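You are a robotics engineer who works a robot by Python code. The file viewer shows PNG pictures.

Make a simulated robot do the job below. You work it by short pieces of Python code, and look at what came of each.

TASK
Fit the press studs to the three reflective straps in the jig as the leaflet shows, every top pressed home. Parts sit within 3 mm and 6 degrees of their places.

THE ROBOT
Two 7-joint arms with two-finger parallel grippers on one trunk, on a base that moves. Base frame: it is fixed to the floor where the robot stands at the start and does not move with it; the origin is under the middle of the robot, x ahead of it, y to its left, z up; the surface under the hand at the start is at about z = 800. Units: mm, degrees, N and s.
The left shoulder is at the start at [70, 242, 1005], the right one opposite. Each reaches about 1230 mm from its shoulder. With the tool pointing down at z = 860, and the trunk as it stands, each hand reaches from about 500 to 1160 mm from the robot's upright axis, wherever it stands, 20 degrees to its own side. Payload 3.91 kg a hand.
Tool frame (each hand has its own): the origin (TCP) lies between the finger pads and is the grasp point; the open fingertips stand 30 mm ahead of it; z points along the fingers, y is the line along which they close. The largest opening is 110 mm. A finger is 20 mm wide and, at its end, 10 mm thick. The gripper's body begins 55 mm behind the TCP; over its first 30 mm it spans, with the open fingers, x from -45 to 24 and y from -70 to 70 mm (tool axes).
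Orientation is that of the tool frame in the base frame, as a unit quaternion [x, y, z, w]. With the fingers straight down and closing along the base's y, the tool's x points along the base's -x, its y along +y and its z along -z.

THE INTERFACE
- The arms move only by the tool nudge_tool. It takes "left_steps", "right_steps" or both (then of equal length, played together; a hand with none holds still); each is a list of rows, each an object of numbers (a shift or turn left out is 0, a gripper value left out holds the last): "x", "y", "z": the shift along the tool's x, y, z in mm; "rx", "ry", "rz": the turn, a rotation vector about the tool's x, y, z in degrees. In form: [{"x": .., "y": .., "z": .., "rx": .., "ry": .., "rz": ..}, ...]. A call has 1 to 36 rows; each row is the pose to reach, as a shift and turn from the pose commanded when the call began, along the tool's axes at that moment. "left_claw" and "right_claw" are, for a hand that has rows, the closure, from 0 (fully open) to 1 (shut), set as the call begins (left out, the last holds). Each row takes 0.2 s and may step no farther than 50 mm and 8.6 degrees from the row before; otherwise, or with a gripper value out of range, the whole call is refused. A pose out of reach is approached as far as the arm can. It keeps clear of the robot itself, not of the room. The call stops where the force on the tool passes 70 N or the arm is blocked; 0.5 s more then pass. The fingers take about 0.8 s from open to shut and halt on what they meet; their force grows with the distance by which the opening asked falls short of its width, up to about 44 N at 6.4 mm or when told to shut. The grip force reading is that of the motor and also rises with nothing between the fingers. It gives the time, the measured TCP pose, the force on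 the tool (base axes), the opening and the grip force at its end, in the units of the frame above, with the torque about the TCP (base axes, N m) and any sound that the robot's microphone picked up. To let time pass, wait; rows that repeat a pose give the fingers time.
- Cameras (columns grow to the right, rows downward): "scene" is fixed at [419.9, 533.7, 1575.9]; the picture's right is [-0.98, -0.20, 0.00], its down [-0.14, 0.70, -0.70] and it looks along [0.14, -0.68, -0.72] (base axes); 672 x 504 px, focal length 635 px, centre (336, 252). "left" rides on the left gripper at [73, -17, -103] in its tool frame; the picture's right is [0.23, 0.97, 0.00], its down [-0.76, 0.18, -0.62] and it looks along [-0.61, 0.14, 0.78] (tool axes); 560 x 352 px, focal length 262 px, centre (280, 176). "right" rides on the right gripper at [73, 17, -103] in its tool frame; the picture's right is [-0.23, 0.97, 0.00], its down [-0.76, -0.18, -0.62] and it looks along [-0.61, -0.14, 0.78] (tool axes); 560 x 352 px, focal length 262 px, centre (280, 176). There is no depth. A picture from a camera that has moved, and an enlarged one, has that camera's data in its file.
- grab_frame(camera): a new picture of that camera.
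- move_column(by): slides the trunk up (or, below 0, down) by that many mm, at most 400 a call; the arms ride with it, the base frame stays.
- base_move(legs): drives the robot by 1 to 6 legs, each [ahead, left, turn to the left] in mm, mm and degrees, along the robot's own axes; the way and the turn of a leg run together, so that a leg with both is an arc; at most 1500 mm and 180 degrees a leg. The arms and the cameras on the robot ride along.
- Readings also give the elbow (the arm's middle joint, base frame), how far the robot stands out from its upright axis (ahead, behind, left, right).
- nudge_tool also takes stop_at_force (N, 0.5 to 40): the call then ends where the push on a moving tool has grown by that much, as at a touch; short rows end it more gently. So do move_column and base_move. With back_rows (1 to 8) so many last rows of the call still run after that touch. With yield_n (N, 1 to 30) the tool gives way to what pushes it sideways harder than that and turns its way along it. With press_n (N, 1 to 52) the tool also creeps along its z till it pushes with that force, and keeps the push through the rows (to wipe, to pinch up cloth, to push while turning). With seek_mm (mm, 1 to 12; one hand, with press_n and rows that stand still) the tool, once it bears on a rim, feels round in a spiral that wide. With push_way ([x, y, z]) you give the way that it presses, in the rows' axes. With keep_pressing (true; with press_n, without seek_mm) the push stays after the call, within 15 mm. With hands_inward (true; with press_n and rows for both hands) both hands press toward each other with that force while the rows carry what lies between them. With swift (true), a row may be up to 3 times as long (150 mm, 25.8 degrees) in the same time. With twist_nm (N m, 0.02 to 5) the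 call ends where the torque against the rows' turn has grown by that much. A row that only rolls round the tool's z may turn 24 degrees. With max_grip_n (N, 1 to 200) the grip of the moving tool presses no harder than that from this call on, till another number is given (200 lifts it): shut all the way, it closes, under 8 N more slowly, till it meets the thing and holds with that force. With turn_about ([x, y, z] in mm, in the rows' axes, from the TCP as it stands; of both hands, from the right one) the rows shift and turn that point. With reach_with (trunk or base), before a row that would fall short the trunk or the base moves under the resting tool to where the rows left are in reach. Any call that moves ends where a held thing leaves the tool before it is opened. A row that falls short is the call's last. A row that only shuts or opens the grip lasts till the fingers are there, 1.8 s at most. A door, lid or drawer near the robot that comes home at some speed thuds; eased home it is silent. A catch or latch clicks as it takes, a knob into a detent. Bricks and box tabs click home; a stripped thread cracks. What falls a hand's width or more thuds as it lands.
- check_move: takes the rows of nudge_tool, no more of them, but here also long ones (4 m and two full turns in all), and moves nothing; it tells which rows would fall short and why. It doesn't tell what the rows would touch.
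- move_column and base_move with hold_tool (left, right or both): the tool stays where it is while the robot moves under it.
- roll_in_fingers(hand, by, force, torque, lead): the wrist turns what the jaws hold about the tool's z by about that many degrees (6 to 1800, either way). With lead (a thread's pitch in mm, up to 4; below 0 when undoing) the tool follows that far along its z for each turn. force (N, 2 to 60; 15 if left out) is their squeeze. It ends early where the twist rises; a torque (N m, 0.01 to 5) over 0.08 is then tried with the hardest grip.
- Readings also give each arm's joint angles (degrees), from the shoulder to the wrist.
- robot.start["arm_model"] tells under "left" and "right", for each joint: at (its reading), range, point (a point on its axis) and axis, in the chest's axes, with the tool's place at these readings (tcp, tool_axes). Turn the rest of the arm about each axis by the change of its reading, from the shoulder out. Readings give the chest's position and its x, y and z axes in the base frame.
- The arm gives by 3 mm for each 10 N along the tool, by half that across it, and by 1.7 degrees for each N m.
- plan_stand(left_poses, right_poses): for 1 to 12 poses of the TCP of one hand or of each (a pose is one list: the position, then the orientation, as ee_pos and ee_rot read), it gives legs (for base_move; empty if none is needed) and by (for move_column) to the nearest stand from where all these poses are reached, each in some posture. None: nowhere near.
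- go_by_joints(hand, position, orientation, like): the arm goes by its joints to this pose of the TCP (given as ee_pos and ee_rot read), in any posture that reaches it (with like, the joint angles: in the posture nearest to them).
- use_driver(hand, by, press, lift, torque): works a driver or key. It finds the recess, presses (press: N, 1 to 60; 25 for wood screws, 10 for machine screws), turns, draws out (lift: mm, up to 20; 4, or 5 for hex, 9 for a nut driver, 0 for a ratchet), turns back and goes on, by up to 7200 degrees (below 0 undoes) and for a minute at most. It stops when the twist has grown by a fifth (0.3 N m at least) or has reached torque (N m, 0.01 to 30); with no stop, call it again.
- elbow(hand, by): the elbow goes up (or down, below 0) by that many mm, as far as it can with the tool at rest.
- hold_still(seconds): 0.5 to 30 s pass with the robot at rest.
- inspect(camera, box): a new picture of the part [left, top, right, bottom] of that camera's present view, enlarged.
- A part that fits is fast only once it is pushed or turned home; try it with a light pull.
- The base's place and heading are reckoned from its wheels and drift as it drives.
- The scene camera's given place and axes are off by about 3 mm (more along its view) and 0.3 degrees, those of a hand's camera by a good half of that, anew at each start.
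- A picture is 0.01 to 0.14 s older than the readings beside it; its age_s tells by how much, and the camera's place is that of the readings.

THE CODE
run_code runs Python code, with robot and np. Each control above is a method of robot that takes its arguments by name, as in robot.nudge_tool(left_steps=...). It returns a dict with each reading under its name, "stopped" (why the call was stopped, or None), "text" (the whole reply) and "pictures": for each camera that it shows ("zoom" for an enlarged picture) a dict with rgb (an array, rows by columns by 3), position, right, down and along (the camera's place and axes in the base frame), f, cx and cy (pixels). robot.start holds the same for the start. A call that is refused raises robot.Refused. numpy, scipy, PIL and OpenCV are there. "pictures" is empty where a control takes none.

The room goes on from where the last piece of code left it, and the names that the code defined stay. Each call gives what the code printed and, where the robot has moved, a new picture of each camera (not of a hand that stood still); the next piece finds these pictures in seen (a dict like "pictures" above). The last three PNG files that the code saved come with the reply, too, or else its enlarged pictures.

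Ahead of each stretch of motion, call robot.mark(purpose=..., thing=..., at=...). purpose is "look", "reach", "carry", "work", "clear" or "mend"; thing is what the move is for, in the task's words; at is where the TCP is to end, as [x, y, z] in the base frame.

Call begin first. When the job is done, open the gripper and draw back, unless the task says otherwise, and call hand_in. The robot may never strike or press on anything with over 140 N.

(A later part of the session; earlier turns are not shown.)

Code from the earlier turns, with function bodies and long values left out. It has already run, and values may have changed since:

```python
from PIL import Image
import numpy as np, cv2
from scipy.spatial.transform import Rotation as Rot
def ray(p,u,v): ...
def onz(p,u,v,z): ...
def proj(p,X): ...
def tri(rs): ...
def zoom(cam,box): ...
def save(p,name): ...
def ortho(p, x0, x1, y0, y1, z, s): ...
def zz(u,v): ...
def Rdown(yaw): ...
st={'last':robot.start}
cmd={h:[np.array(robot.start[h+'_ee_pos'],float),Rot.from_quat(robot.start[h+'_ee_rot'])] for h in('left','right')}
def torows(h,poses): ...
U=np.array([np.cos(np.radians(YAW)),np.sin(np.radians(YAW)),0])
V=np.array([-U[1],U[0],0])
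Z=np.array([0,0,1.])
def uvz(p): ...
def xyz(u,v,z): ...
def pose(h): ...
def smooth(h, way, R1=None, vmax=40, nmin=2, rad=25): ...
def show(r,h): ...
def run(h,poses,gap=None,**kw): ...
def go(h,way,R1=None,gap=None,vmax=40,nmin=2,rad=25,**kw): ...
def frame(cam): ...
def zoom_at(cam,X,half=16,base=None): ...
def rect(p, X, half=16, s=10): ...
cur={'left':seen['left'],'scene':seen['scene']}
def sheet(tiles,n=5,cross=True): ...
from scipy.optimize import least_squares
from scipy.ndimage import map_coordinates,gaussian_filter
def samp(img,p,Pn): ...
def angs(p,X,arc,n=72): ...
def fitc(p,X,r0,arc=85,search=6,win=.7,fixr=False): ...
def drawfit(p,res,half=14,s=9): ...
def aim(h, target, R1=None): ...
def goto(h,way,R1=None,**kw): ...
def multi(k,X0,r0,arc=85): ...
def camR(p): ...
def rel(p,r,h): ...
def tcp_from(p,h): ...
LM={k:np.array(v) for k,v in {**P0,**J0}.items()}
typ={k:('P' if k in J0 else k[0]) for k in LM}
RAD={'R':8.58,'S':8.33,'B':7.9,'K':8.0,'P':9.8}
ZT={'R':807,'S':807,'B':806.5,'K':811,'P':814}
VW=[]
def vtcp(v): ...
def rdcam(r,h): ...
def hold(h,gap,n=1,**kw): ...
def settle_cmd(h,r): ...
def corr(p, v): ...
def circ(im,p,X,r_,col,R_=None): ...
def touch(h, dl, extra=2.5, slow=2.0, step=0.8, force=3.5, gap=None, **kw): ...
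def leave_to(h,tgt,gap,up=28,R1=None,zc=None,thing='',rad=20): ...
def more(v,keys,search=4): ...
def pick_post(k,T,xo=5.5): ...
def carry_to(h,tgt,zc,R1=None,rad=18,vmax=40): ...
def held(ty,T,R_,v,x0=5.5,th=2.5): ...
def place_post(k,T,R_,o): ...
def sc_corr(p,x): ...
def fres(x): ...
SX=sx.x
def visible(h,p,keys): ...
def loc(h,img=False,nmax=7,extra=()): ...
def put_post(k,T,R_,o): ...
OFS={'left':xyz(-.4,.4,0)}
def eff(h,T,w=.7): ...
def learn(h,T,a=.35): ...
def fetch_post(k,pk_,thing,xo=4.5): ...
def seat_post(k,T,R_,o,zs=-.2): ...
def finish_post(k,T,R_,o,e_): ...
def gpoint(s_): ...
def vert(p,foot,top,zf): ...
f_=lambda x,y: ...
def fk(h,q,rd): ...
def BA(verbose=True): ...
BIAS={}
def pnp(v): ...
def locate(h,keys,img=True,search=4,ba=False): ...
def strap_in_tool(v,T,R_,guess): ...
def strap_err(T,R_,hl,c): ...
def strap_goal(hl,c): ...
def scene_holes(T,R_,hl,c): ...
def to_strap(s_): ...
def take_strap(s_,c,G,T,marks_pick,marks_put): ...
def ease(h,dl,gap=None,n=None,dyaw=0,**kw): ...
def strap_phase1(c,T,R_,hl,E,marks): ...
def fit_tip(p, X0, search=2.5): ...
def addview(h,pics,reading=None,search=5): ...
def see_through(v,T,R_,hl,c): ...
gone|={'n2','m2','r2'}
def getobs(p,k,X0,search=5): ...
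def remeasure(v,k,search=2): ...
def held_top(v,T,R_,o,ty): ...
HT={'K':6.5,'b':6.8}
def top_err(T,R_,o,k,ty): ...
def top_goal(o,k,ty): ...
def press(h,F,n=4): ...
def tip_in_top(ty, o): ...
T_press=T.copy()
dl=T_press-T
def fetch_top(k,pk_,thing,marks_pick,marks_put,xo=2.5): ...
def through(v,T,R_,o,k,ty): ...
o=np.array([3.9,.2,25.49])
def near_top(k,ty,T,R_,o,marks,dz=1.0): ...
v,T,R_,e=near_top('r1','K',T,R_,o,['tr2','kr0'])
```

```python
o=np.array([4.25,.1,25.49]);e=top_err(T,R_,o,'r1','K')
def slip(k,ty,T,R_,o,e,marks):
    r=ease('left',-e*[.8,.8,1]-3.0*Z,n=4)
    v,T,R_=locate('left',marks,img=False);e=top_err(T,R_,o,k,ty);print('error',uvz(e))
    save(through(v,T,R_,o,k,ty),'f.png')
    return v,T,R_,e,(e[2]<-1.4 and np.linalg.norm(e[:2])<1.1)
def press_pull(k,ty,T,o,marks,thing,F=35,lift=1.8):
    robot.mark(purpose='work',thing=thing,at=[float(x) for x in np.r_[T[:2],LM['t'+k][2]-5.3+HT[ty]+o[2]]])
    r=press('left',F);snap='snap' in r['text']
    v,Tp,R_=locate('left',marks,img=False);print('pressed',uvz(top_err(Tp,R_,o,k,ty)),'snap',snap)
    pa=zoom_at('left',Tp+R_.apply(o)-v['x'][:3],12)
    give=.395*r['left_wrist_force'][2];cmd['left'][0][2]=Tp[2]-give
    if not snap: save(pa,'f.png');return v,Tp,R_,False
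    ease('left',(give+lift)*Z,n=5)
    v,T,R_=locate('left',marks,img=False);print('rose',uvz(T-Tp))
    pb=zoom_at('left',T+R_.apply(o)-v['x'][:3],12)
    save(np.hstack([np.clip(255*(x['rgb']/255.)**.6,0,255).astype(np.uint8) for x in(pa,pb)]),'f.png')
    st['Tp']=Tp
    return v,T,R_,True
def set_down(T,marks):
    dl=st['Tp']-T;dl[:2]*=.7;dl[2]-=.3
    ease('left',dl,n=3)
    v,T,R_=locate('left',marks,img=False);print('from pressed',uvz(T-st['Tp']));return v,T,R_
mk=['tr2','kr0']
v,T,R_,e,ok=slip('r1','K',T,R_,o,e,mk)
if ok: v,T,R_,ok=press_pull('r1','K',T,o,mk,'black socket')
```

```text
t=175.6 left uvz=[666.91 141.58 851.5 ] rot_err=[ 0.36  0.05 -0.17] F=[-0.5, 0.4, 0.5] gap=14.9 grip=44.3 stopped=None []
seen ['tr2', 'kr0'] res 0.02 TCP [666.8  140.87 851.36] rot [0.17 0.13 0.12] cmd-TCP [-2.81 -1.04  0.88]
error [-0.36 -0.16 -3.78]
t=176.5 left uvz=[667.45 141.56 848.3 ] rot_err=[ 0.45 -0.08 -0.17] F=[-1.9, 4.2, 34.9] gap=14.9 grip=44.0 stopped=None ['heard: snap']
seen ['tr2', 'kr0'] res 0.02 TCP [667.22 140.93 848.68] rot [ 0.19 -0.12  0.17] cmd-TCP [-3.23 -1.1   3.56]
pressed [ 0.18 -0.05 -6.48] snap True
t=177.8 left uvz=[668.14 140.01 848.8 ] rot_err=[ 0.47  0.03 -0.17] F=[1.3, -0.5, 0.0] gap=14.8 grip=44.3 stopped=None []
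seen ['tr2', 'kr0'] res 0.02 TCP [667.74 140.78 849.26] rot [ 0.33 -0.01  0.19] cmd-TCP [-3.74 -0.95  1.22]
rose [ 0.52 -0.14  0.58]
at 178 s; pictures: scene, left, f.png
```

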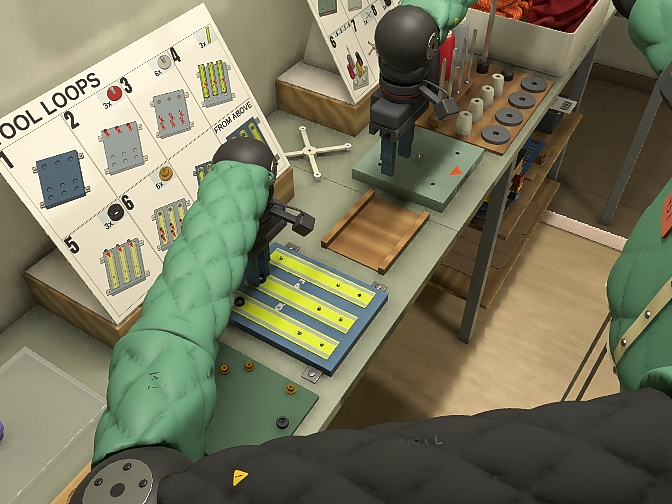

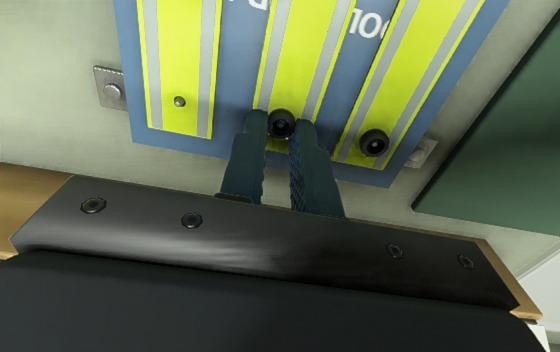

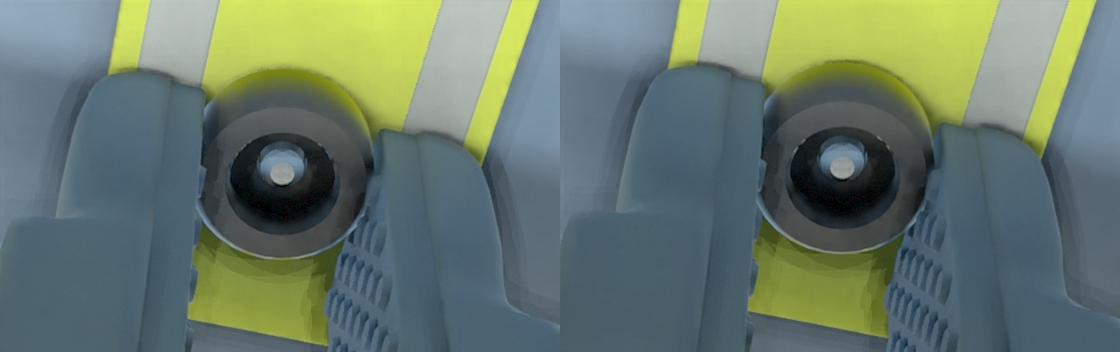

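```python
def shift_of(a,b,c,r0,r1):
    # shift of the ring r0..r1 (px) about c from picture a to picture b
    ga,gb=[gaussian_filter(x.astype(float).mean(2),1) for x in(a,b)]
    yy,xx=np.mgrid[:ga.shape[0],:ga.shape[1]];m=(np.hypot(xx-c[0],yy-c[1])>=r0)&(np.hypot(xx-c[0],yy-c[1])<r1);y,x=yy[m],xx[m];A=ga[m]-ga[m].mean()
    def sc(d):
        B=map_coordinates(gb,[y+d[1],x+d[0]],order=1,mode='nearest');B=B-B.mean();return A@B/np.sqrt((A@A)*(B@B)+1e-9)
    best=max(((dx,dy) for dx in range(-18,19) for dy in range(-18,19)),key=sc)
    best=max(((best[0]+dx,best[1]+dy) for dx in np.arange(-1,1.01,.2) for dy in np.arange(-1,1.01,.2)),key=sc)
    return np.array(best),round(sc(best),2)
im=np.array(Image.open('f.png'));a_,b_=im[:,:560],im[:,560:]
print('tip',shift_of(a_,b_,(282,173),0,15),'socket',shift_of(a_,b_,(284,178),42,68))
```

```text
tip (array([ 0.2, -5.8]), np.float64(0.99)) socket (array([-0. , -5.6]), np.float64(0.99))
at 178 s; pictures: none, as the robot has not moved
```

```python
def add_top(v,k,ty,T):
    zt=ZT['P']+2.1+HT[ty];X=np.r_[LM['t'+k][:2],zt+max(0,T[2]-st['Tp'][2]-.2)]
    p=corr(zoom_at('left',X-v['x'][:3],12),v);res=fitc(p,X,RAD[ty],arc=180,search=1.5,win=.4)
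    nm=('k' if ty=='K' else 'b')+k;LM[nm]=np.r_[res[0][:2],zt];typ[nm]=nm[0];print(nm,uvz(res[0]-X),res[1:3])
add_top(v,'r1','K',T)
OFS['left']=xyz(-3.1,-1.1,0)
v,T,R_,o=fetch_top('K1','r2','black socket',['B1','B2','B4'],['kr1','kr0'])
```

```text
kr1 [ 0.39 -0.11  0.  ] (np.float64(5.1885639542492425), np.float64(0.010696737370648357))
t=181.2 left uvz=[490.98 325.67 857.7 ] rot_err=[ 0.23 -0.04 -0.17] F=[-0.3, -0.7, -0.4] gap=25.5 grip=0.1 stopped=None []
seen ['B1'] res 0.00 TCP [490.97 326.82 857.2 ] rot [0.16 0.08 0.12] cmd-TCP [-3.04 -1.92  0.17]
re K1 True [ 2.03 -0.31  0.  ] 5.14
t=182.6 left uvz=[493.4  326.05 839.8 ] rot_err=[ 0.25  0.07 -0.17] F=[0.2, 0.1, -0.3] gap=25.5 grip=0.0 stopped=None []
seen ['B1', 'K1'] res 0.02 TCP [493.28 326.33 839.44] rot [0.17 0.01 0.05] cmd-TCP [-3.3  -2.06  0.86]
part in tool [ 2.69 -0.7  24.58]
t=183.4 left uvz=[493.21 325.98 839.6 ] rot_err=[ 0.36  0.05 -0.17] F=[-0.7, 0.5, -0.3] gap=15.6 grip=43.7 stopped=None []
t=186.7 left uvz=[665.17  83.94 858.2 ] rot_err=[ 0.36  0.05 -0.17] F=[0.4, 0.2, 0.5] gap=15.6 grip=43.5 stopped=None []
seen ['kr1', 'kr0'] res 0.09 TCP [665.02  84.54 859.26] rot [0.26 0.08 0.18] cmd-TCP [-2.25 -0.18  0.98]
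held [ 1.99  0.14 24.57] 5.192 0.017 70
error [-0.29 -0.91  5.03]
at 187 s; pictures: scene, left, s.png, f.png
```

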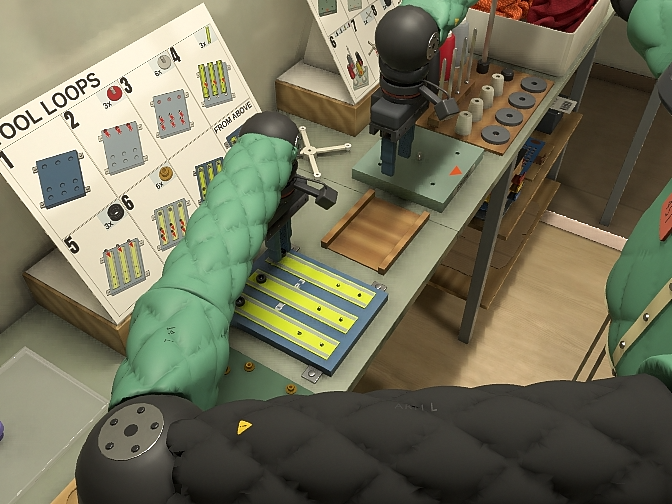

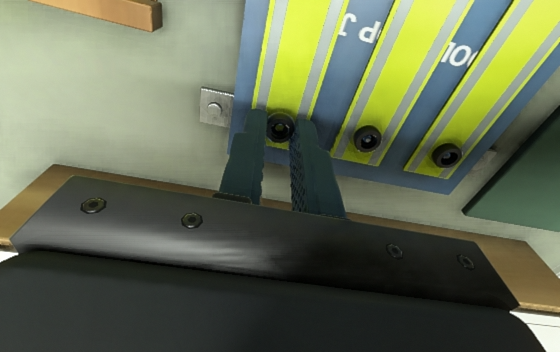

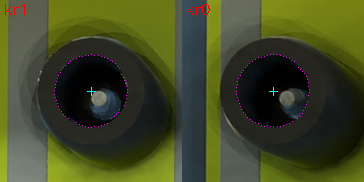

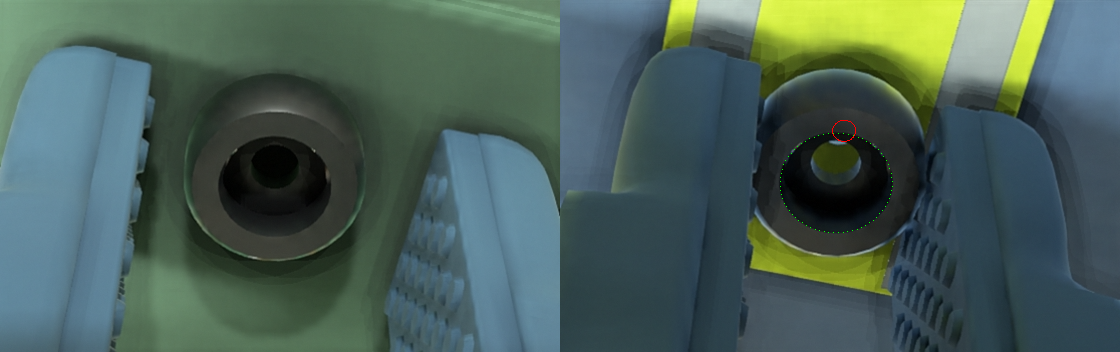

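```python
mk=['kr1','kr0']
v,T,R_,e=near_top('r2','K',T,R_,o,mk)
```

```text
t=187.6 left uvz=[663.95  85.19 855.7 ] rot_err=[ 0.36  0.05 -0.17] F=[-0.2, -0.2, 0.0] gap=15.6 grip=44.1 stopped=None []
seen ['kr1', 'kr0'] res 0.09 TCP [664.41  85.23 855.91] rot [0.17 0.07 0.16] cmd-TCP [-1.8  -0.55  0.3 ]
error [-0.88 -0.25  1.68]
at 188 s; pictures: scene, left, f.png
```

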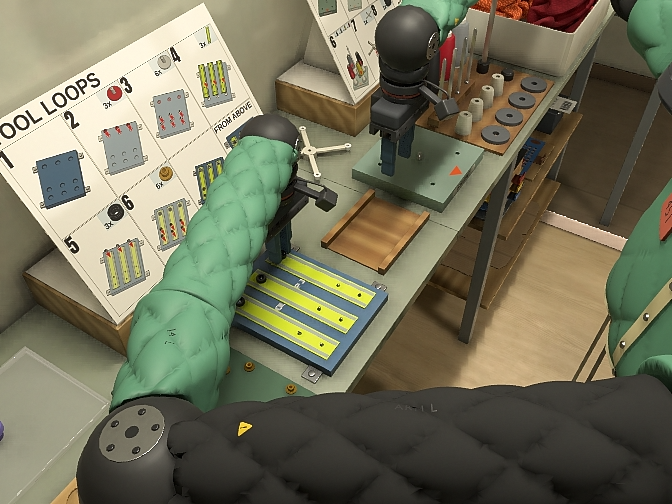

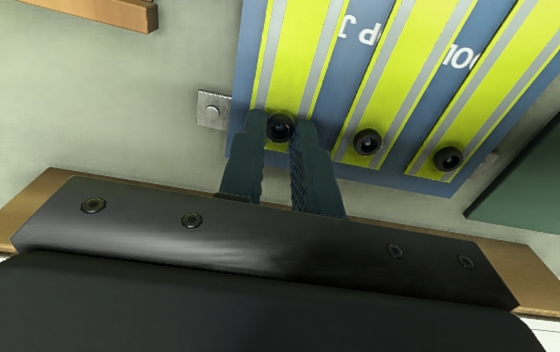

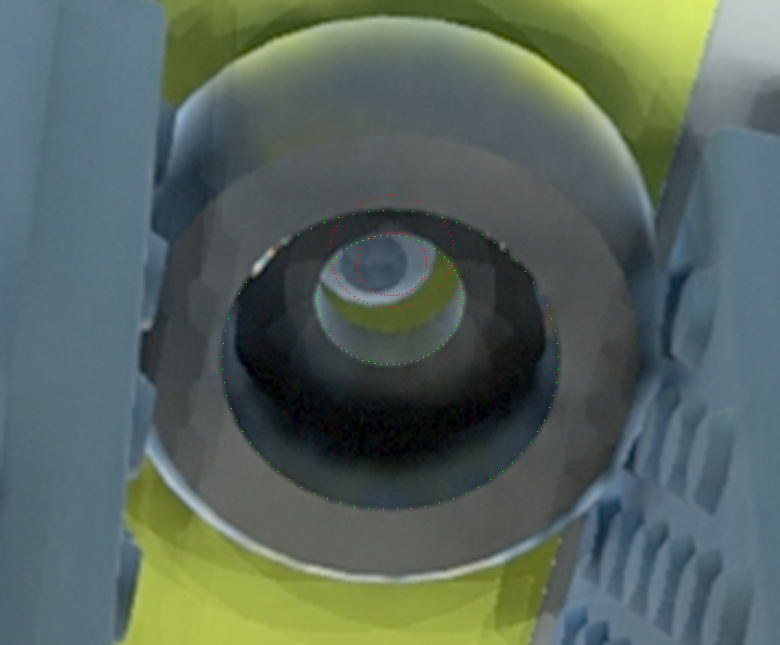

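```python
LM['tr2']=LM['tr2']-.55*V-.05*U;e=top_err(T,R_,o,'r2','K')
def press_pull(k,ty,T,o,marks,thing,F=35,lift=2.3):
    robot.mark(purpose='work',thing=thing,at=[float(x) for x in np.r_[T[:2],LM['t'+k][2]-5.3+HT[ty]+o[2]]])
    r=press('left',F);snap='snap' in r['text']
    v,Tp,R_=locate('left',marks,img=False);print('pressed',uvz(top_err(Tp,R_,o,k,ty)),'snap',snap)
    pa=zoom_at('left',Tp+R_.apply(o)-v['x'][:3],12);ca=proj(corr(pa,v),Tp+R_.apply(o-[0,0,.8 if ty=='K' else 0]))
    give=.395*r['left_wrist_force'][2];cmd['left'][0][2]=Tp[2]-give
    st['Tp']=Tp
    if not snap: save(pa,'f.png');return v,Tp,R_,False
    ease('left',(give+lift)*Z,n=5)
    v,T,R_=locate('left',marks,img=False);print('rose',uvz(T-Tp))
    pb=zoom_at('left',T+R_.apply(o)-v['x'][:3],12)
    A,B=[np.clip(255*(x['rgb']/255.)**.6,0,255).astype(np.uint8) for x in(pa,pb)]
    print('post',shift_of(A,B,ca-[0,5],0,15),'top',shift_of(A,B,ca,*((42,68) if ty=='K' else (26,42))))
    save(np.hstack([A,B]),'f.png')
    return v,T,R_,True
v,T,R_,e,ok=slip('r2','K',T,R_,o,e,mk)
if ok: v,T,R_,ok=press_pull('r2','K',T,o,mk,'black socket')
```

```text
t=188.7 left uvz=[666.15  84.74 850.3 ] rot_err=[ 0.36  0.05 -0.17] F=[0.0, 0.7, -0.3] gap=15.6 grip=43.8 stopped=None []
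seen ['kr1', 'kr0'] res 0.11 TCP [665.89  84.56 850.73] rot [0.24 0.06 0.19] cmd-TCP [-2.62 -0.12  0.8 ]
error [ 0.65 -0.34 -3.5 ]
t=189.7 left uvz=[666.11  83.44 849.  ] rot_err=[ 0.34 -0.06 -0.17] F=[-1.0, 3.7, 34.6] gap=15.6 grip=43.4 stopped=None ['heard: snap']
seen ['kr1', 'kr0'] res 0.09 TCP [665.69  84.38 848.91] rot [ 0.15 -0.02  0.18] cmd-TCP [-2.42  0.07  2.62]
pressed [ 0.5  -0.55 -5.32] snap True
t=191.0 left uvz=[664.57  84.68 848.8 ] rot_err=[ 0.36  0.05 -0.17] F=[0.0, 0.0, 1.2] gap=15.6 grip=44.2 stopped=None []
seen ['kr1', 'kr0'] res 0.12 TCP [664.86  84.58 849.01] rot [0.13 0.05 0.11] cmd-TCP [-1.59 -0.13  2.21]
rose [-0.83  0.19  0.09]
post (array([-0., -0.]), np.float64(1.0)) top (array([-0., -0.]), np.float64(0.99))
at 191 s; pictures: scene, left, f.png
```

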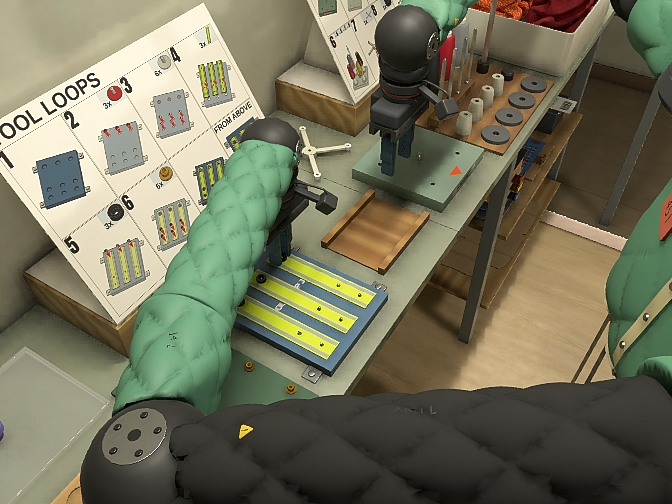

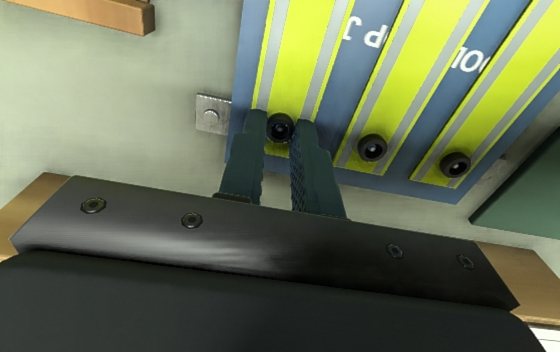

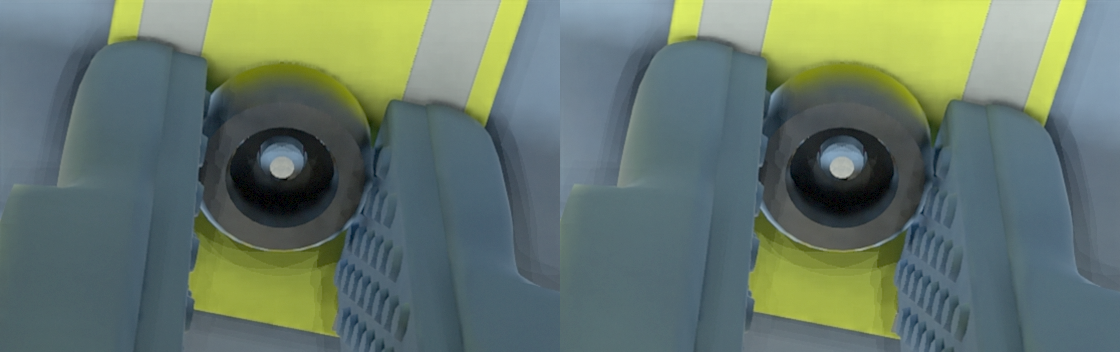

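```python
def pull_more(ty,T,o,marks,dz=1.5):
    v=VW[-1];T,R_=vtcp(v);pa=zoom_at('left',T+R_.apply(o)-v['x'][:3],12);ca=proj(corr(pa,v),T+R_.apply(o))
    ease('left',dz*Z,n=2)
    v,T,R_=locate('left',marks,img=False);print('rose',uvz(T-st['Tp']))
    pb=zoom_at('left',T+R_.apply(o)-v['x'][:3],12)
    A,B=[np.clip(255*(x['rgb']/255.)**.6,0,255).astype(np.uint8) for x in(pa,pb)]
    print('post',shift_of(A,B,ca-[0,5],0,15),'top',shift_of(A,B,ca,*((42,68) if ty=='K' else (26,42))))
    save(np.hstack([A,B]),'f.png');return v,T,R_
v,T,R_=pull_more('K',T,o,mk)
```

```text
t=191.7 left uvz=[665.93  84.76 848.9 ] rot_err=[ 0.47  0.03 -0.17] F=[0.6, 1.8, -0.9] gap=15.6 grip=43.8 stopped=None []
seen ['kr1', 'kr0'] res 0.12 TCP [665.41  84.03 849.7 ] rot [0.28 0.11 0.16] cmd-TCP [-2.14  0.41  3.01]
rose [-0.28 -0.35  0.79]
post (array([-0.4, -0.2]), np.float64(0.99)) top (array([ 0.2, -0. ]), np.float64(1.0))
at 192 s; pictures: scene, f.png
```

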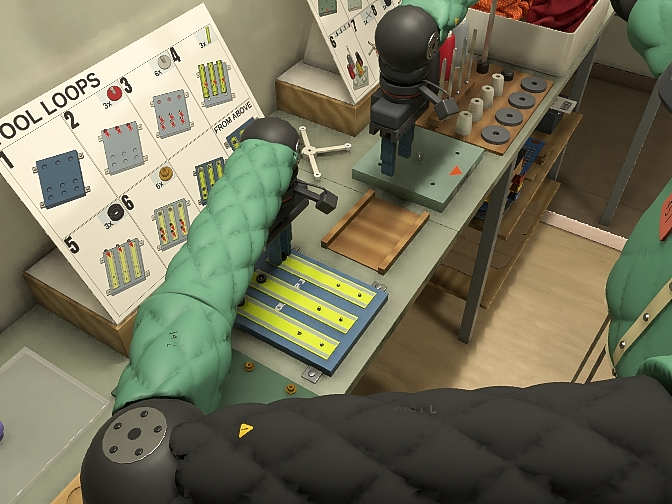

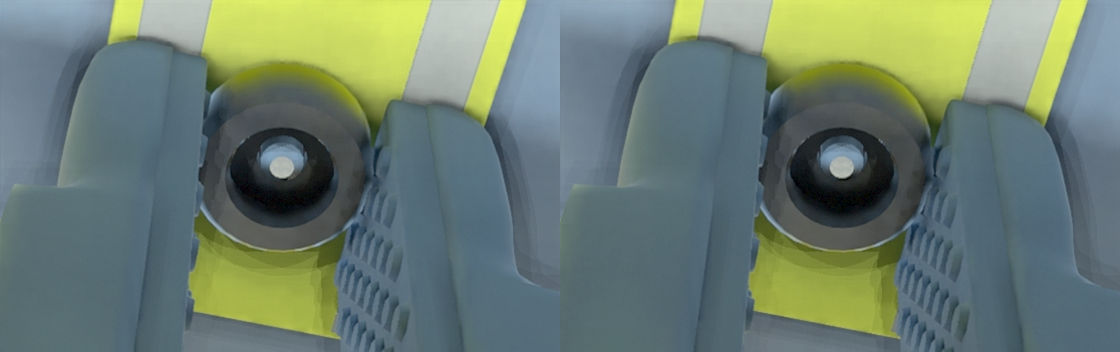

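```python
add_top(v,'r2','K',T);cmd['left'][0][2]-=1.8
OFS['left']=xyz(-2.7,-.9,0)
def pnp(v):
    # pose, together with small shifts of the things that can float in the jig
    ks=list(v['obs']);h=v['h'];b=BIAS[h]
    D=np.array([v['obs'][k][0] for k in ks]).reshape(-1,3);Ar=np.array([v['obs'][k][1] for k in ks]);L=np.array([LM[k] for k in ks]).reshape(-1,3);rr=np.array([RAD[typ[k]] for k in ks])
    sg=np.array([SIG.get(k,.25 if typ[k] in'Tkb' else .06) for k in ks]);sr=np.array([1e3 if typ[k]=='T' else .04 for k in ks])
    def pts(x):
        o=v['p0']+x[:3];d=(Rot.from_rotvec(x[3:],degrees=True)*v['R0']).apply(D);s=(L[:,2]-o[2])/d[:,2];return o+d*s[:,None],s
    def f(x):
        pr=np.r_[(x[:3]-b[:3])/1.,(v['p0']+x[:3]-v['rd'])/1.,(x[3:]-b[3:])/.15]
        if not ks:return pr
        X,s=pts(x);return np.r_[((X-L)[:,:2]/sg[:,None]).ravel(),(s*Ar-rr)/sr,pr]
    s=least_squares(f,b.copy(),loss='soft_l1',f_scale=2);v['x']=s.x
    if not ks:return np.nan
    X=pts(s.x)[0];res=np.linalg.norm((X-L)[:,:2],axis=1)
    for k,x,e1 in zip(ks,X,res):
        if typ[k] in'Tkb' and e1<1.2 and len(ks)>=3:LM[k]=x.copy();SIG.pop(k,None)
        elif e1>=1.2:print('  far off:',k,round(e1,2))
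    return res.max()
SIG={'t'+k:.45 for k in('n0','m0','n1','m1','n2','m2')}
def vis(keys):
    cur['left']=frame('left');return visible('left',cur['left'],[k for k in keys if k in LM and k not in gone])
def jigmarks(): return [k for k in LM if typ[k] in'Tb' and k[1]!='r']+['B1','B2','B3','B4','B5','B6']
def fetch_brass(k,pk_,xo=2.5,zt=30.9):
    thing='brass stud';ty='b'
    robot.mark(purpose='reach',thing=thing,at=[float(x) for x in LM[k]+xo*U+zt*Z])
    leave_to('left',LM[k]+xo*U+(zt+15)*Z+OFS['left'],max(19,st['last']['left_finger_gap']+8),zc=882,rad=16)
    v,T,R_=locate('left',list(dict.fromkeys(vis(jigmarks())+[k])),img=False)
    ok,Xn,tl=remeasure(v,k,3);assert ok
    LM[k]=Xn.copy()
    E=eff('left',T,.6);E[2]=.6*T[2]+.4*(cmd['left'][0][2]+.2)
    ease('left',LM[k]+xo*U+zt*Z-E,gap=19 if st['last']['left_finger_gap']>22 else None)
    v,T,R_=locate('left',list(dict.fromkeys(vis(jigmarks())+[k])),img=False);o=R_.inv().apply(LM[k]-T);print('flange in tool',o);learn('left',T,.25)
    q1=zoom_at('left',T+R_.apply([4,0,28]),14);st['q1']=q1
    if abs(o[1])>3 or not 30.2<o[2]<32.2 or abs(o[0])>6.5:
        save(q1,'f.png');st['o']=o;raise Exception('check the pick')
    return grip_carry(k,pk_,o)
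def grip_carry(k,pk_,o):
    thing='brass stud';ty='b'
    r=hold('left',0);gone.add(k)
    assert 7<r['left_finger_gap']<11
    o=o.copy();o[1]=.1;o[2]-=4.9
    Tg=top_goal(o,pk_,ty)
    robot.mark(purpose='carry',thing=thing,at=[float(x) for x in Tg-5.3*Z])
    carry_to('left',Tg+6*Z+OFS['left'],880,rad=16)
    gone.add('t'+pk_);mk=vis(jigmarks())
    v,T,R_=locate('left',mk)
    o,p,tl=held_top(v,T,R_,o,ty);print('error',uvz(top_err(T,R_,o,pk_,ty)))
    im=p['rgb'].copy();circ(im,p,LM['t'+pk_],1.13,(255,0,0));circ(im,p,LM['t'+pk_]-5.3*Z,2,(255,0,0));circ(im,p,T+R_.apply(o),RAD[ty],(0,255,0));circ(im,p,T+R_.apply(o+[0,0,6.8]),RAD['B'],(0,255,0));save(np.hstack([st['q1']['rgb'],im]),'f.png')
    return v,T,R_,o,mk
v,T,R_,o,mk=fetch_brass('B1','m0')
```

```text
kr2 [ 0.3  -0.86  0.  ] (np.float64(5.1953457498674975), np.float64(0.009820268897701823))
t=195.0 left uvz=[514.54 277.17 857.1 ] rot_err=[ 0.34 -0.06 -0.17] F=[-0.4, -0.1, 0.3] gap=23.5 grip=0.0 stopped=None []
seen ['tn0', 'tm0', 'tn1', 'tm1', 'B1'] res 0.61 TCP [514.71 277.5  856.77] rot [ 0.06 -0.07  0.08] cmd-TCP [-3.81 -1.76 -0.45]
re B1 True [0.01 0.02 0.  ] 7.78
t=196.6 left uvz=[513.49 275.71 841.9 ] rot_err=[ 0.47  0.03 -0.17] F=[0.3, -0.1, -1.2] gap=18.5 grip=0.0 stopped=None []
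seen ['tn0', 'tm0', 'tm1', 'B1'] res 0.05 TCP [513.19 276.07 841.59] rot [0.22 0.04 0.07] cmd-TCP [-2.72 -0.65 -0.61]
flange in tool [ 2.02  0.49 31.17]
t=197.2 left uvz=[513.31 275.63 841.7 ] rot_err=[ 0.49  0.14 -0.17] F=[-0.1, -0.3, -1.0] gap=8.0 grip=44.3 stopped=None []
t=198.9 left uvz=[552.84 197.04 864.6 ] rot_err=[ 0.49  0.14 -0.17] F=[0.1, 0.3, -0.5] gap=8.0 grip=43.5 stopped=None []
seen ['tn0', 'tn1', 'tm1', 'tm2', 'B2', 'B3', 'B4', 'B5'] res 0.26 TCP [552.85 197.83 864.17] rot [0.31 0.03 0.06] cmd-TCP [-1.72 -1.71 -1.94]
held [ 1.66  0.11 26.27] 2.307 0.046 70
error [-0.7   1.04  7.94]
at 199 s; pictures: scene, left, s.png, f.png
```

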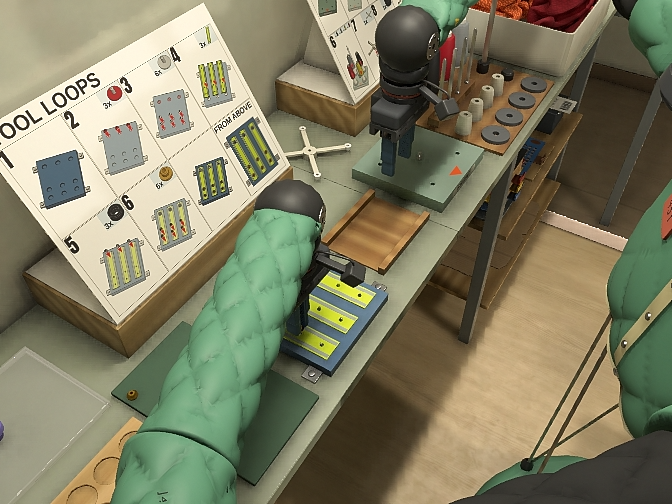

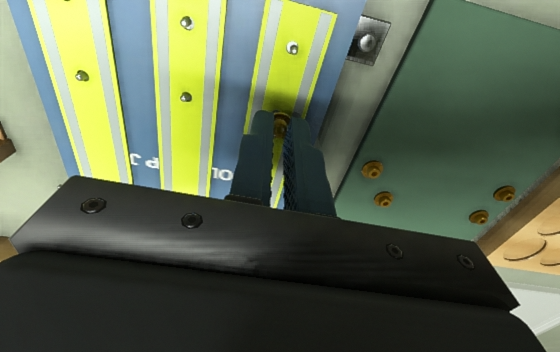

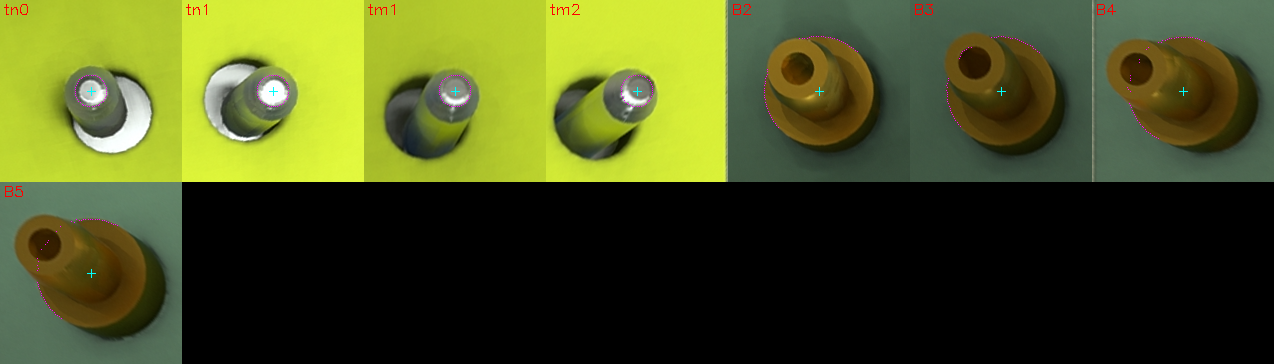

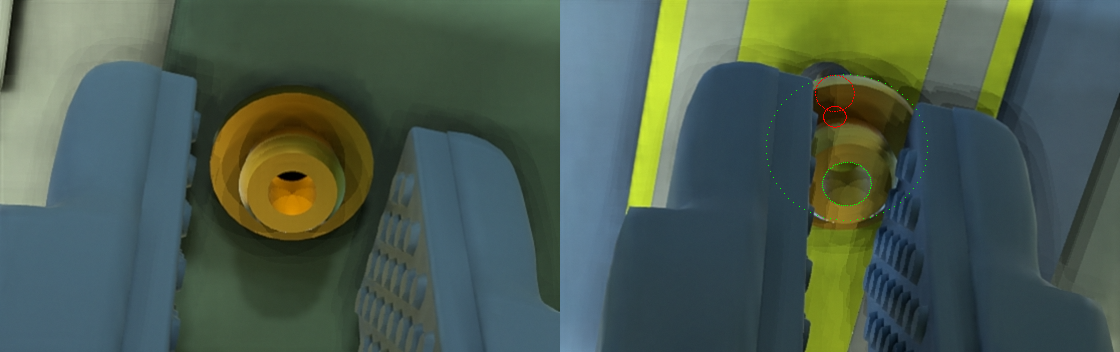

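```python
def fit_brass(k,T,R_,o,mk):
    v,T,R_,e=near_top(k,'b',T,R_,o,mk)
    v,T,R_,e,ok=slip(k,'b',T,R_,o,e,mk)
    if ok: v,T,R_,ok=press_pull(k,'b',T,o,mk,'brass stud',lift=3.0)
    print('ok',ok);return v,T,R_,ok
v,T,R_,ok=fit_brass('m0',T,R_,o,mk)
```

```text
t=199.9 left uvz=[552.72 194.53 855.6 ] rot_err=[ 0.49  0.14 -0.17] F=[0.6, -0.6, 0.5] gap=8.0 grip=44.2 stopped=None []
seen ['tn0', 'tn1', 'tm1', 'tm2', 'B2', 'B3', 'B4', 'B5'] res 0.06 TCP [553.35 195.96 855.58] rot [0.34 0.1  0.05] cmd-TCP [-2.01 -0.44 -0.29]
error [-0.25 -0.83 -0.64]
t=201.0 left uvz=[553.63 196.37 852.8 ] rot_err=[ 0.49  0.14 -0.17] F=[-0.1, 0.1, 2.2] gap=8.0 grip=44.1 stopped=None []
seen ['tn0', 'tn1', 'tm1', 'tm2', 'B2', 'B3', 'B4', 'B5'] res 0.07 TCP [554.39 196.84 852.95] rot [0.33 0.09 0.04] cmd-TCP [-2.85 -0.67 -0.02]
error [ 0.8   0.06 -3.27]
t=201.9 left uvz=[554.42 197.1  851.3 ] rot_err=[ 0.09 -0.13 -0.39] F=[-1.3, 4.9, 35.0] gap=8.0 grip=44.0 stopped=None ['heard: snap']
seen ['tn0', 'tn1', 'tm1', 'tm2', 'B2', 'B4', 'B5'] res 0.09 TCP [554.08 196.68 850.98] rot [-0.   -0.19 -0.13] cmd-TCP [-2.54 -0.5   1.95]
pressed [ 0.71 -0.23 -5.26] snap True
t=203.3 left uvz=[554.62 196.   854.2 ] rot_err=[ 0.    0.   -0.17] F=[-0.1, 0.0, -0.4] gap=8.0 grip=43.7 stopped=None []
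seen ['tn0', 'tn1', 'tm1', 'tm2', 'B2', 'B3', 'B4', 'B5'] res 0.24 TCP [554.93 195.69 854.75] rot [-0.04 -0.03 -0.01] cmd-TCP [-3.39  0.48 -0.78]
rose [ 0.85 -0.99  3.78]
post (array([-0.,  6.]), np.float64(1.0)) top (array([-0.,  6.]), np.float64(1.0))
ok True
at 204 s; pictures: scene, left, f.png
```

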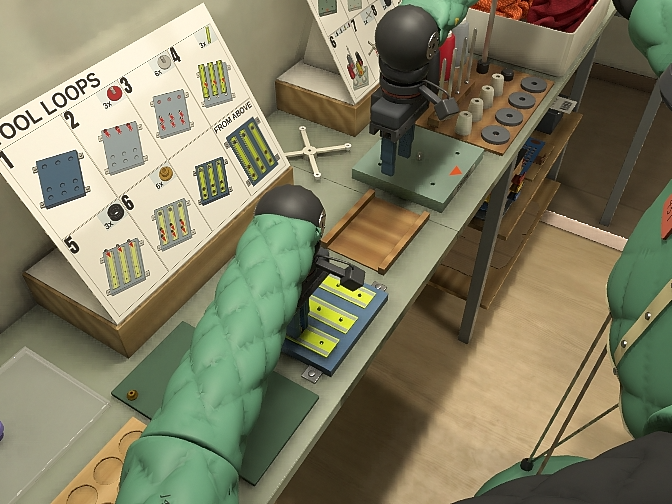

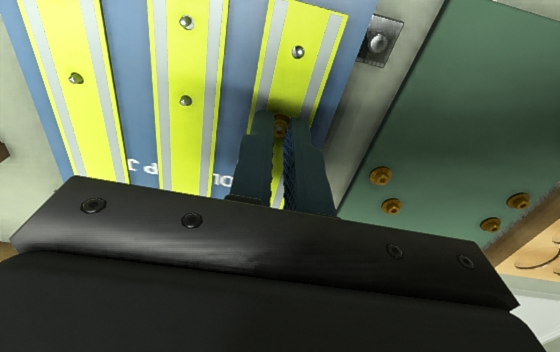

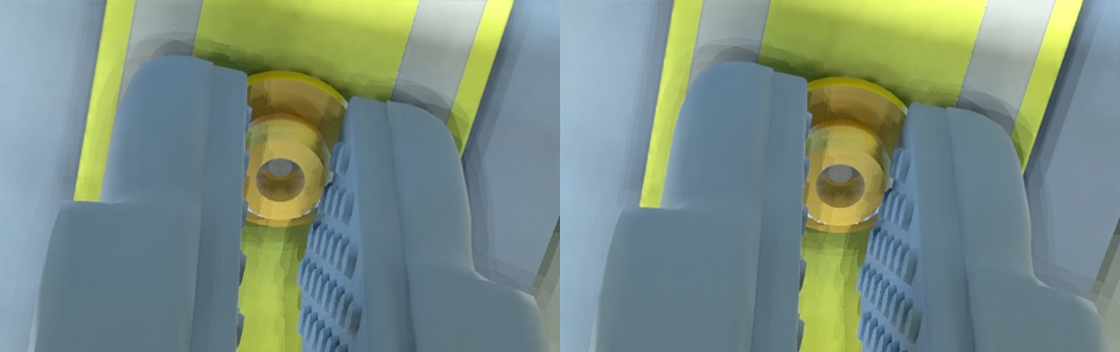

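```python
def set_down(k,T,R_,o,marks):
    ax=T+R_.apply(o+[0,0,6]);print('axis from pocket',uvz(ax-LM[k])[:2])
    dl=np.r_[(LM[k]-ax)[:2]*.8,st['Tp'][2]-T[2]-.4]
    ease('left',dl,n=3)
    v,T,R_=locate('left',marks,img=False);print('from pressed',uvz(T-st['Tp']),'axis from pocket',uvz(T+R_.apply(o+[0,0,6])-LM[k])[:2]);return v,T,R_
v,T,R_=set_down('m0',T,R_,o,mk)
save(zoom('left',[230,10,350,150]),'f.png')
```

```text
axis from pocket [ 1.53 -1.43]
t=204.4 left uvz=[551.85 195.7  851.6 ] rot_err=[-0.13 -0.09 -0.17] F=[0.8, -1.0, 2.1] gap=8.0 grip=43.9 stopped=None []
seen ['tn0', 'tn1', 'tm1', 'tm2', 'B2', 'B3', 'B4', 'B5'] res 0.24 TCP [553.   197.   851.15] rot [-0.07 -0.17 -0.01] cmd-TCP [-2.69  0.32 -1.35]
from pressed [-1.08  0.33  0.17] axis from pocket [-0.32 -0.11]
at 204 s; pictures: scene, left, f.png
```

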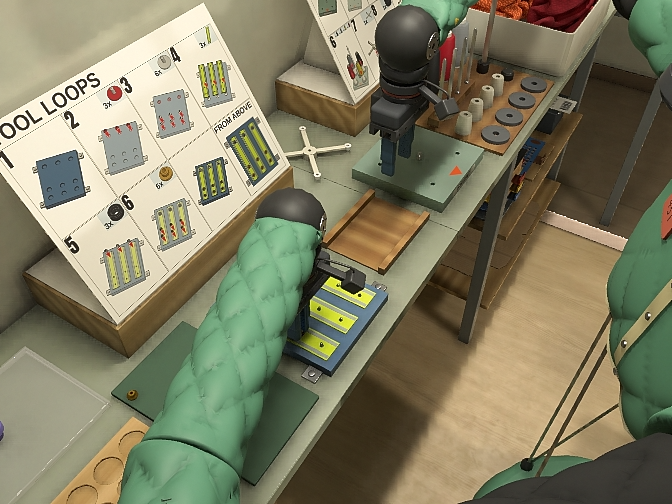

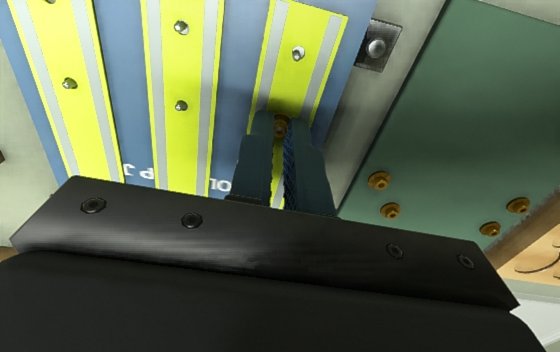

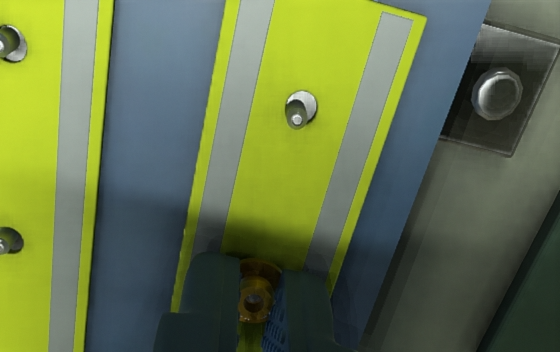

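```python
add_top(v,'m0','b',T)
v,T,R_,o,mk=fetch_brass('B2','n0')
```

```text
bm0 [-0.1   0.05  0.  ] (np.float64(2.274628797743736), np.float64(0.009614113399703417))
t=206.5 left uvz=[585.7  276.16 856.7 ] rot_err=[ 0.    0.   -0.17] F=[-1.0, -0.3, -1.5] gap=19.1 grip=0.1 stopped=None []
seen ['bm0', 'B4', 'B5', 'B2'] res 0.30 TCP [585.65 276.19 857.09] rot [ 0.14 -0.17  0.05] cmd-TCP [-2.88  1.06 -0.77]
re B2 True [-0.    0.05  0.  ] 7.78
t=208.0 left uvz=[586.17 276.87 841.  ] rot_err=[ 0.    0.   -0.17] F=[-0.4, 0.3, -0.3] gap=19.1 grip=0.0 stopped=None []
seen ['bm0', 'B4', 'B5', 'B2'] res 0.16 TCP [585.78 278.16 840.31] rot [ 0.09 -0.07  0.01] cmd-TCP [-3.16 -0.14  0.47]
flange in tool [ 3.   -0.18 29.89]
Traceback (most recent call last):
  File "code87", line 3, in <module>
    v,T,R_,o,mk=fetch_brass('B2','n0')
                ~~~~~~~~~~~^^^^^^^^^^^
  File "code84", line 38, in fetch_brass
    save(q1,'f.png');st['o']=o;raise Exception('check the pick')
                               ^^^^^^^^^^^^^^^^^^^^^^^^^^^^^^^^^
Exception: check the pick
at 208 s; pictures: scene, left, f.png
```

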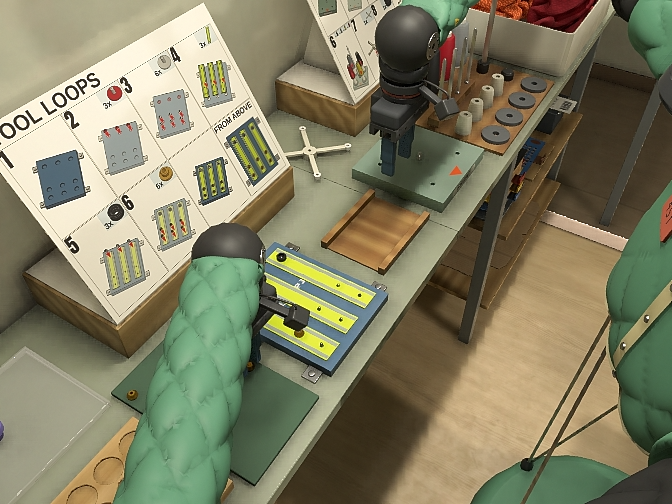

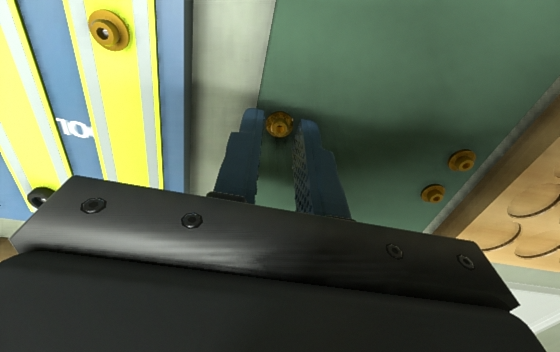

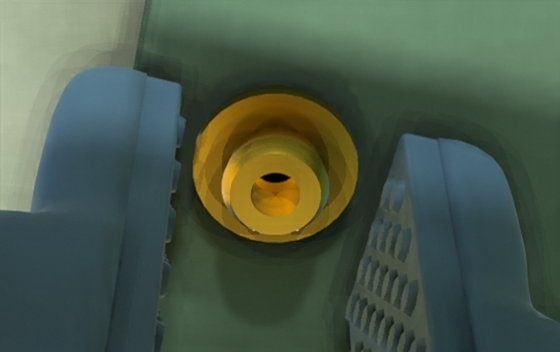

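```python
def fix_height(k):
    ease('left',(31.2-st['o'][2])*Z,n=2)
    v,T,R_=locate('left',list(dict.fromkeys(vis(jigmarks())+[k])),img=False);o=R_.inv().apply(LM[k]-T);print('flange in tool',o);st['o']=o
    assert 30.25<o[2]<32.3
    return o
o=fix_height('B2')
v,T,R_,o,mk=grip_carry('B2','n0',o)
```

```text
t=208.6 left uvz=[586.46 277.52 842.6 ] rot_err=[ 0.    0.   -0.17] F=[-0.6, -0.4, 0.1] gap=19.1 grip=0.1 stopped=None []
seen ['bm0', 'B4', 'B5', 'B2'] res 0.10 TCP [585.61 278.04 842.42] rot [ 0.08 -0.05 -0.01] cmd-TCP [-2.99 -0.02 -0.32]
flange in tool [ 2.83 -0.05 32.  ]
t=209.2 left uvz=[586.28 277.45 842.3 ] rot_err=[ 0.13  0.09 -0.17] F=[0.5, -0.3, -0.3] gap=8.2 grip=44.3 stopped=None []
t=210.8 left uvz=[515.54 196.73 863.4 ] rot_err=[ 0.13  0.09 -0.03] F=[0.3, 0.5, 0.3] gap=8.2 grip=44.3 stopped=None []
seen ['tn1', 'tm1', 'tn2', 'tm2', 'B4'] res 0.11 TCP [516.15 197.14 863.91] rot [ 0.02 -0.1   0.04] cmd-TCP [-3.23 -1.32 -0.86]
held [ 2.54 -0.01 27.1 ] 2.304 0.036 71
error [0.88 0.65 6.85]
at 211 s; pictures: scene, left, s.png, f.png
```

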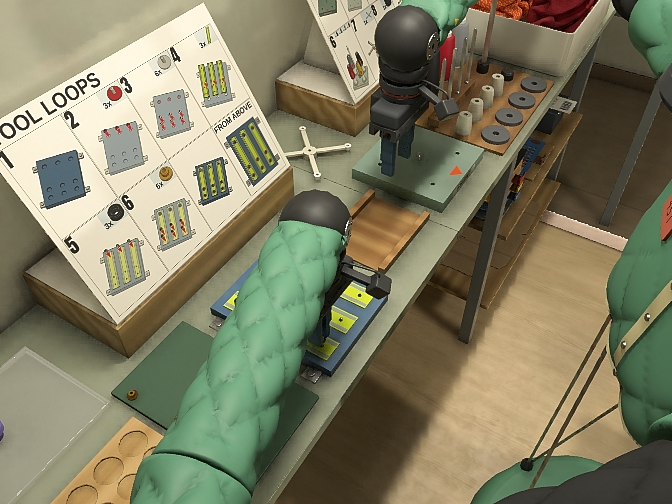

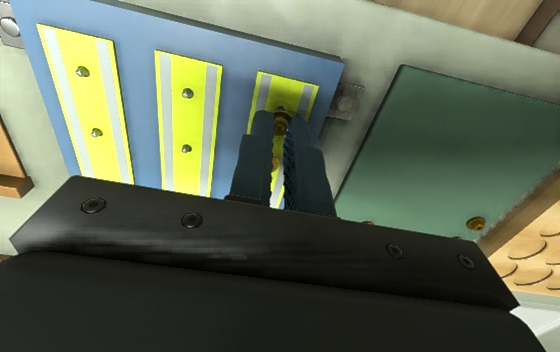

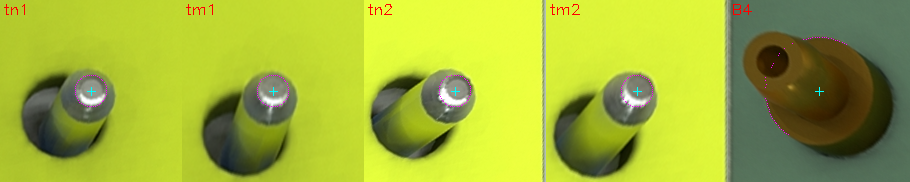

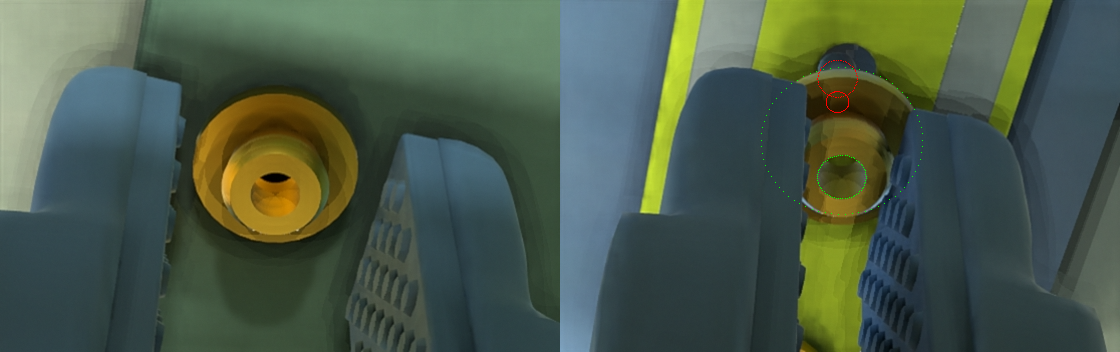

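```python
def fit_brass(k,T,R_,o,mk):
    v,T,R_,e=near_top(k,'b',T,R_,o,mk,dz=1.4)
    v,T,R_,e,ok=slip(k,'b',T,R_,o,e,mk)
    if ok: v,T,R_,ok=press_pull(k,'b',T,o,mk,'brass stud',lift=2.1)
    print('ok',ok);return v,T,R_,ok
v,T,R_,ok=fit_brass('n0',T,R_,o,mk)
```

```text
t=211.9 left uvz=[514.14 195.35 859.5 ] rot_err=[ 0.13  0.09 -0.17] F=[0.2, 0.1, -0.1] gap=8.2 grip=43.9 stopped=None []
seen ['tn1', 'tm1', 'tn2', 'tm2', 'B4'] res 0.08 TCP [513.94 196.49 858.9 ] rot [ 0.06  0.02 -0.02] cmd-TCP [-1.63 -0.95 -1.3 ]
error [-1.4  -0.    1.85]
t=213.0 left uvz=[515.56 195.56 853.8 ] rot_err=[ 0.13  0.09 -0.17] F=[-0.1, -1.0, 2.6] gap=8.2 grip=43.6 stopped=None ['heard: snap']
seen ['tn1', 'tm1', 'tn2', 'tm2', 'B4'] res 0.03 TCP [515.23 196.21 853.64] rot [ 0.03 -0.06 -0.01] cmd-TCP [-1.8  -0.67 -0.88]
error [-0.06 -0.27 -3.42]
t=214.2 left uvz=[514.5 195.8 850.8] rot_err=[ 0.    0.   -0.03] F=[-3.0, 3.8, 36.2] gap=8.2 grip=43.5 stopped=None []
seen ['tn1', 'tm1', 'tn2', 'tm2'] res 0.04 TCP [515.27 196.33 851.02] rot [ 0.12 -0.14  0.07] cmd-TCP [-1.84 -0.79  1.75]
pressed [ 0.01 -0.1  -6.05] snap False
ok False
at 214 s; pictures: scene, left, f.png
```

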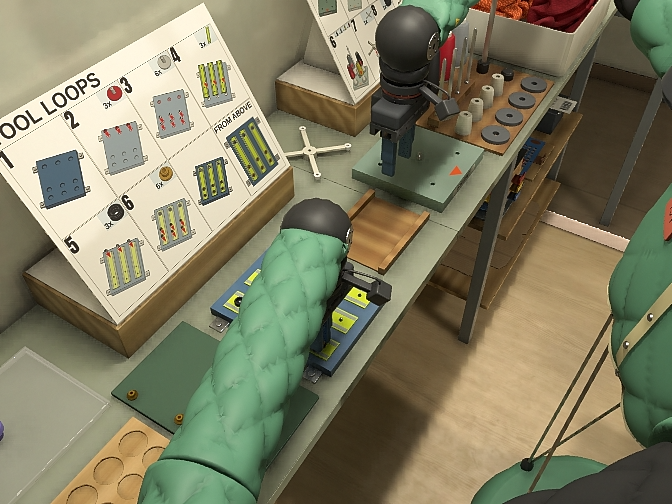

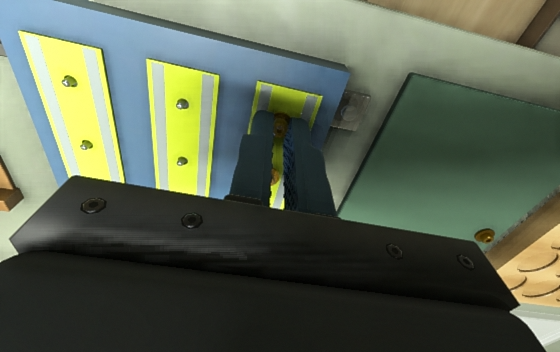

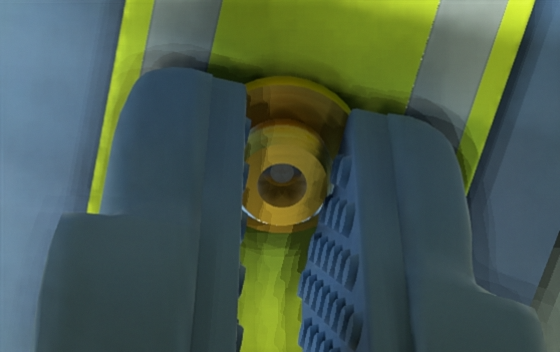

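```python
def unload_pull(ty,o,marks,lift):
    v=VW[-1];Tp,R_=vtcp(v);pa=zoom_at('left',Tp+R_.apply(o)-v['x'][:3],12);ca=proj(corr(pa,v),Tp+R_.apply(o-[0,0,.4]))
    ease('left',(Tp[2]-cmd['left'][0][2]+lift)*Z,n=5)
    v,T,R_=locate('left',marks,img=False);print('rose',uvz(T-Tp))
    pb=zoom_at('left',T+R_.apply(o)-v['x'][:3],12)
    A,B=[np.clip(255*(x['rgb']/255.)**.6,0,255).astype(np.uint8) for x in(pa,pb)]
    print('post',shift_of(A,B,ca-[0,8],0,12),'top',shift_of(A,B,ca,26,42))
    save(np.hstack([A,B]),'f.png');return v,T,R_
v,T,R_=unload_pull('b',o,mk,2.1)
```

```text
t=215.6 left uvz=[515.55 195.02 855.1 ] rot_err=[ 0.13  0.09 -0.17] F=[0.0, 0.2, -0.3] gap=8.2 grip=43.9 stopped=None []
seen ['tn1', 'tm1', 'tn2', 'tm2'] res 0.06 TCP [515.56 195.75 854.36] rot [ 0.03 -0.03  0.  ] cmd-TCP [-2.13 -0.21 -1.24]
rose [ 0.29 -0.58  3.34]
post (array([-0.2, -0. ]), np.float64(1.0)) top (array([-0., -0.]), np.float64(1.0))
at 216 s; pictures: scene, left, f.png
```

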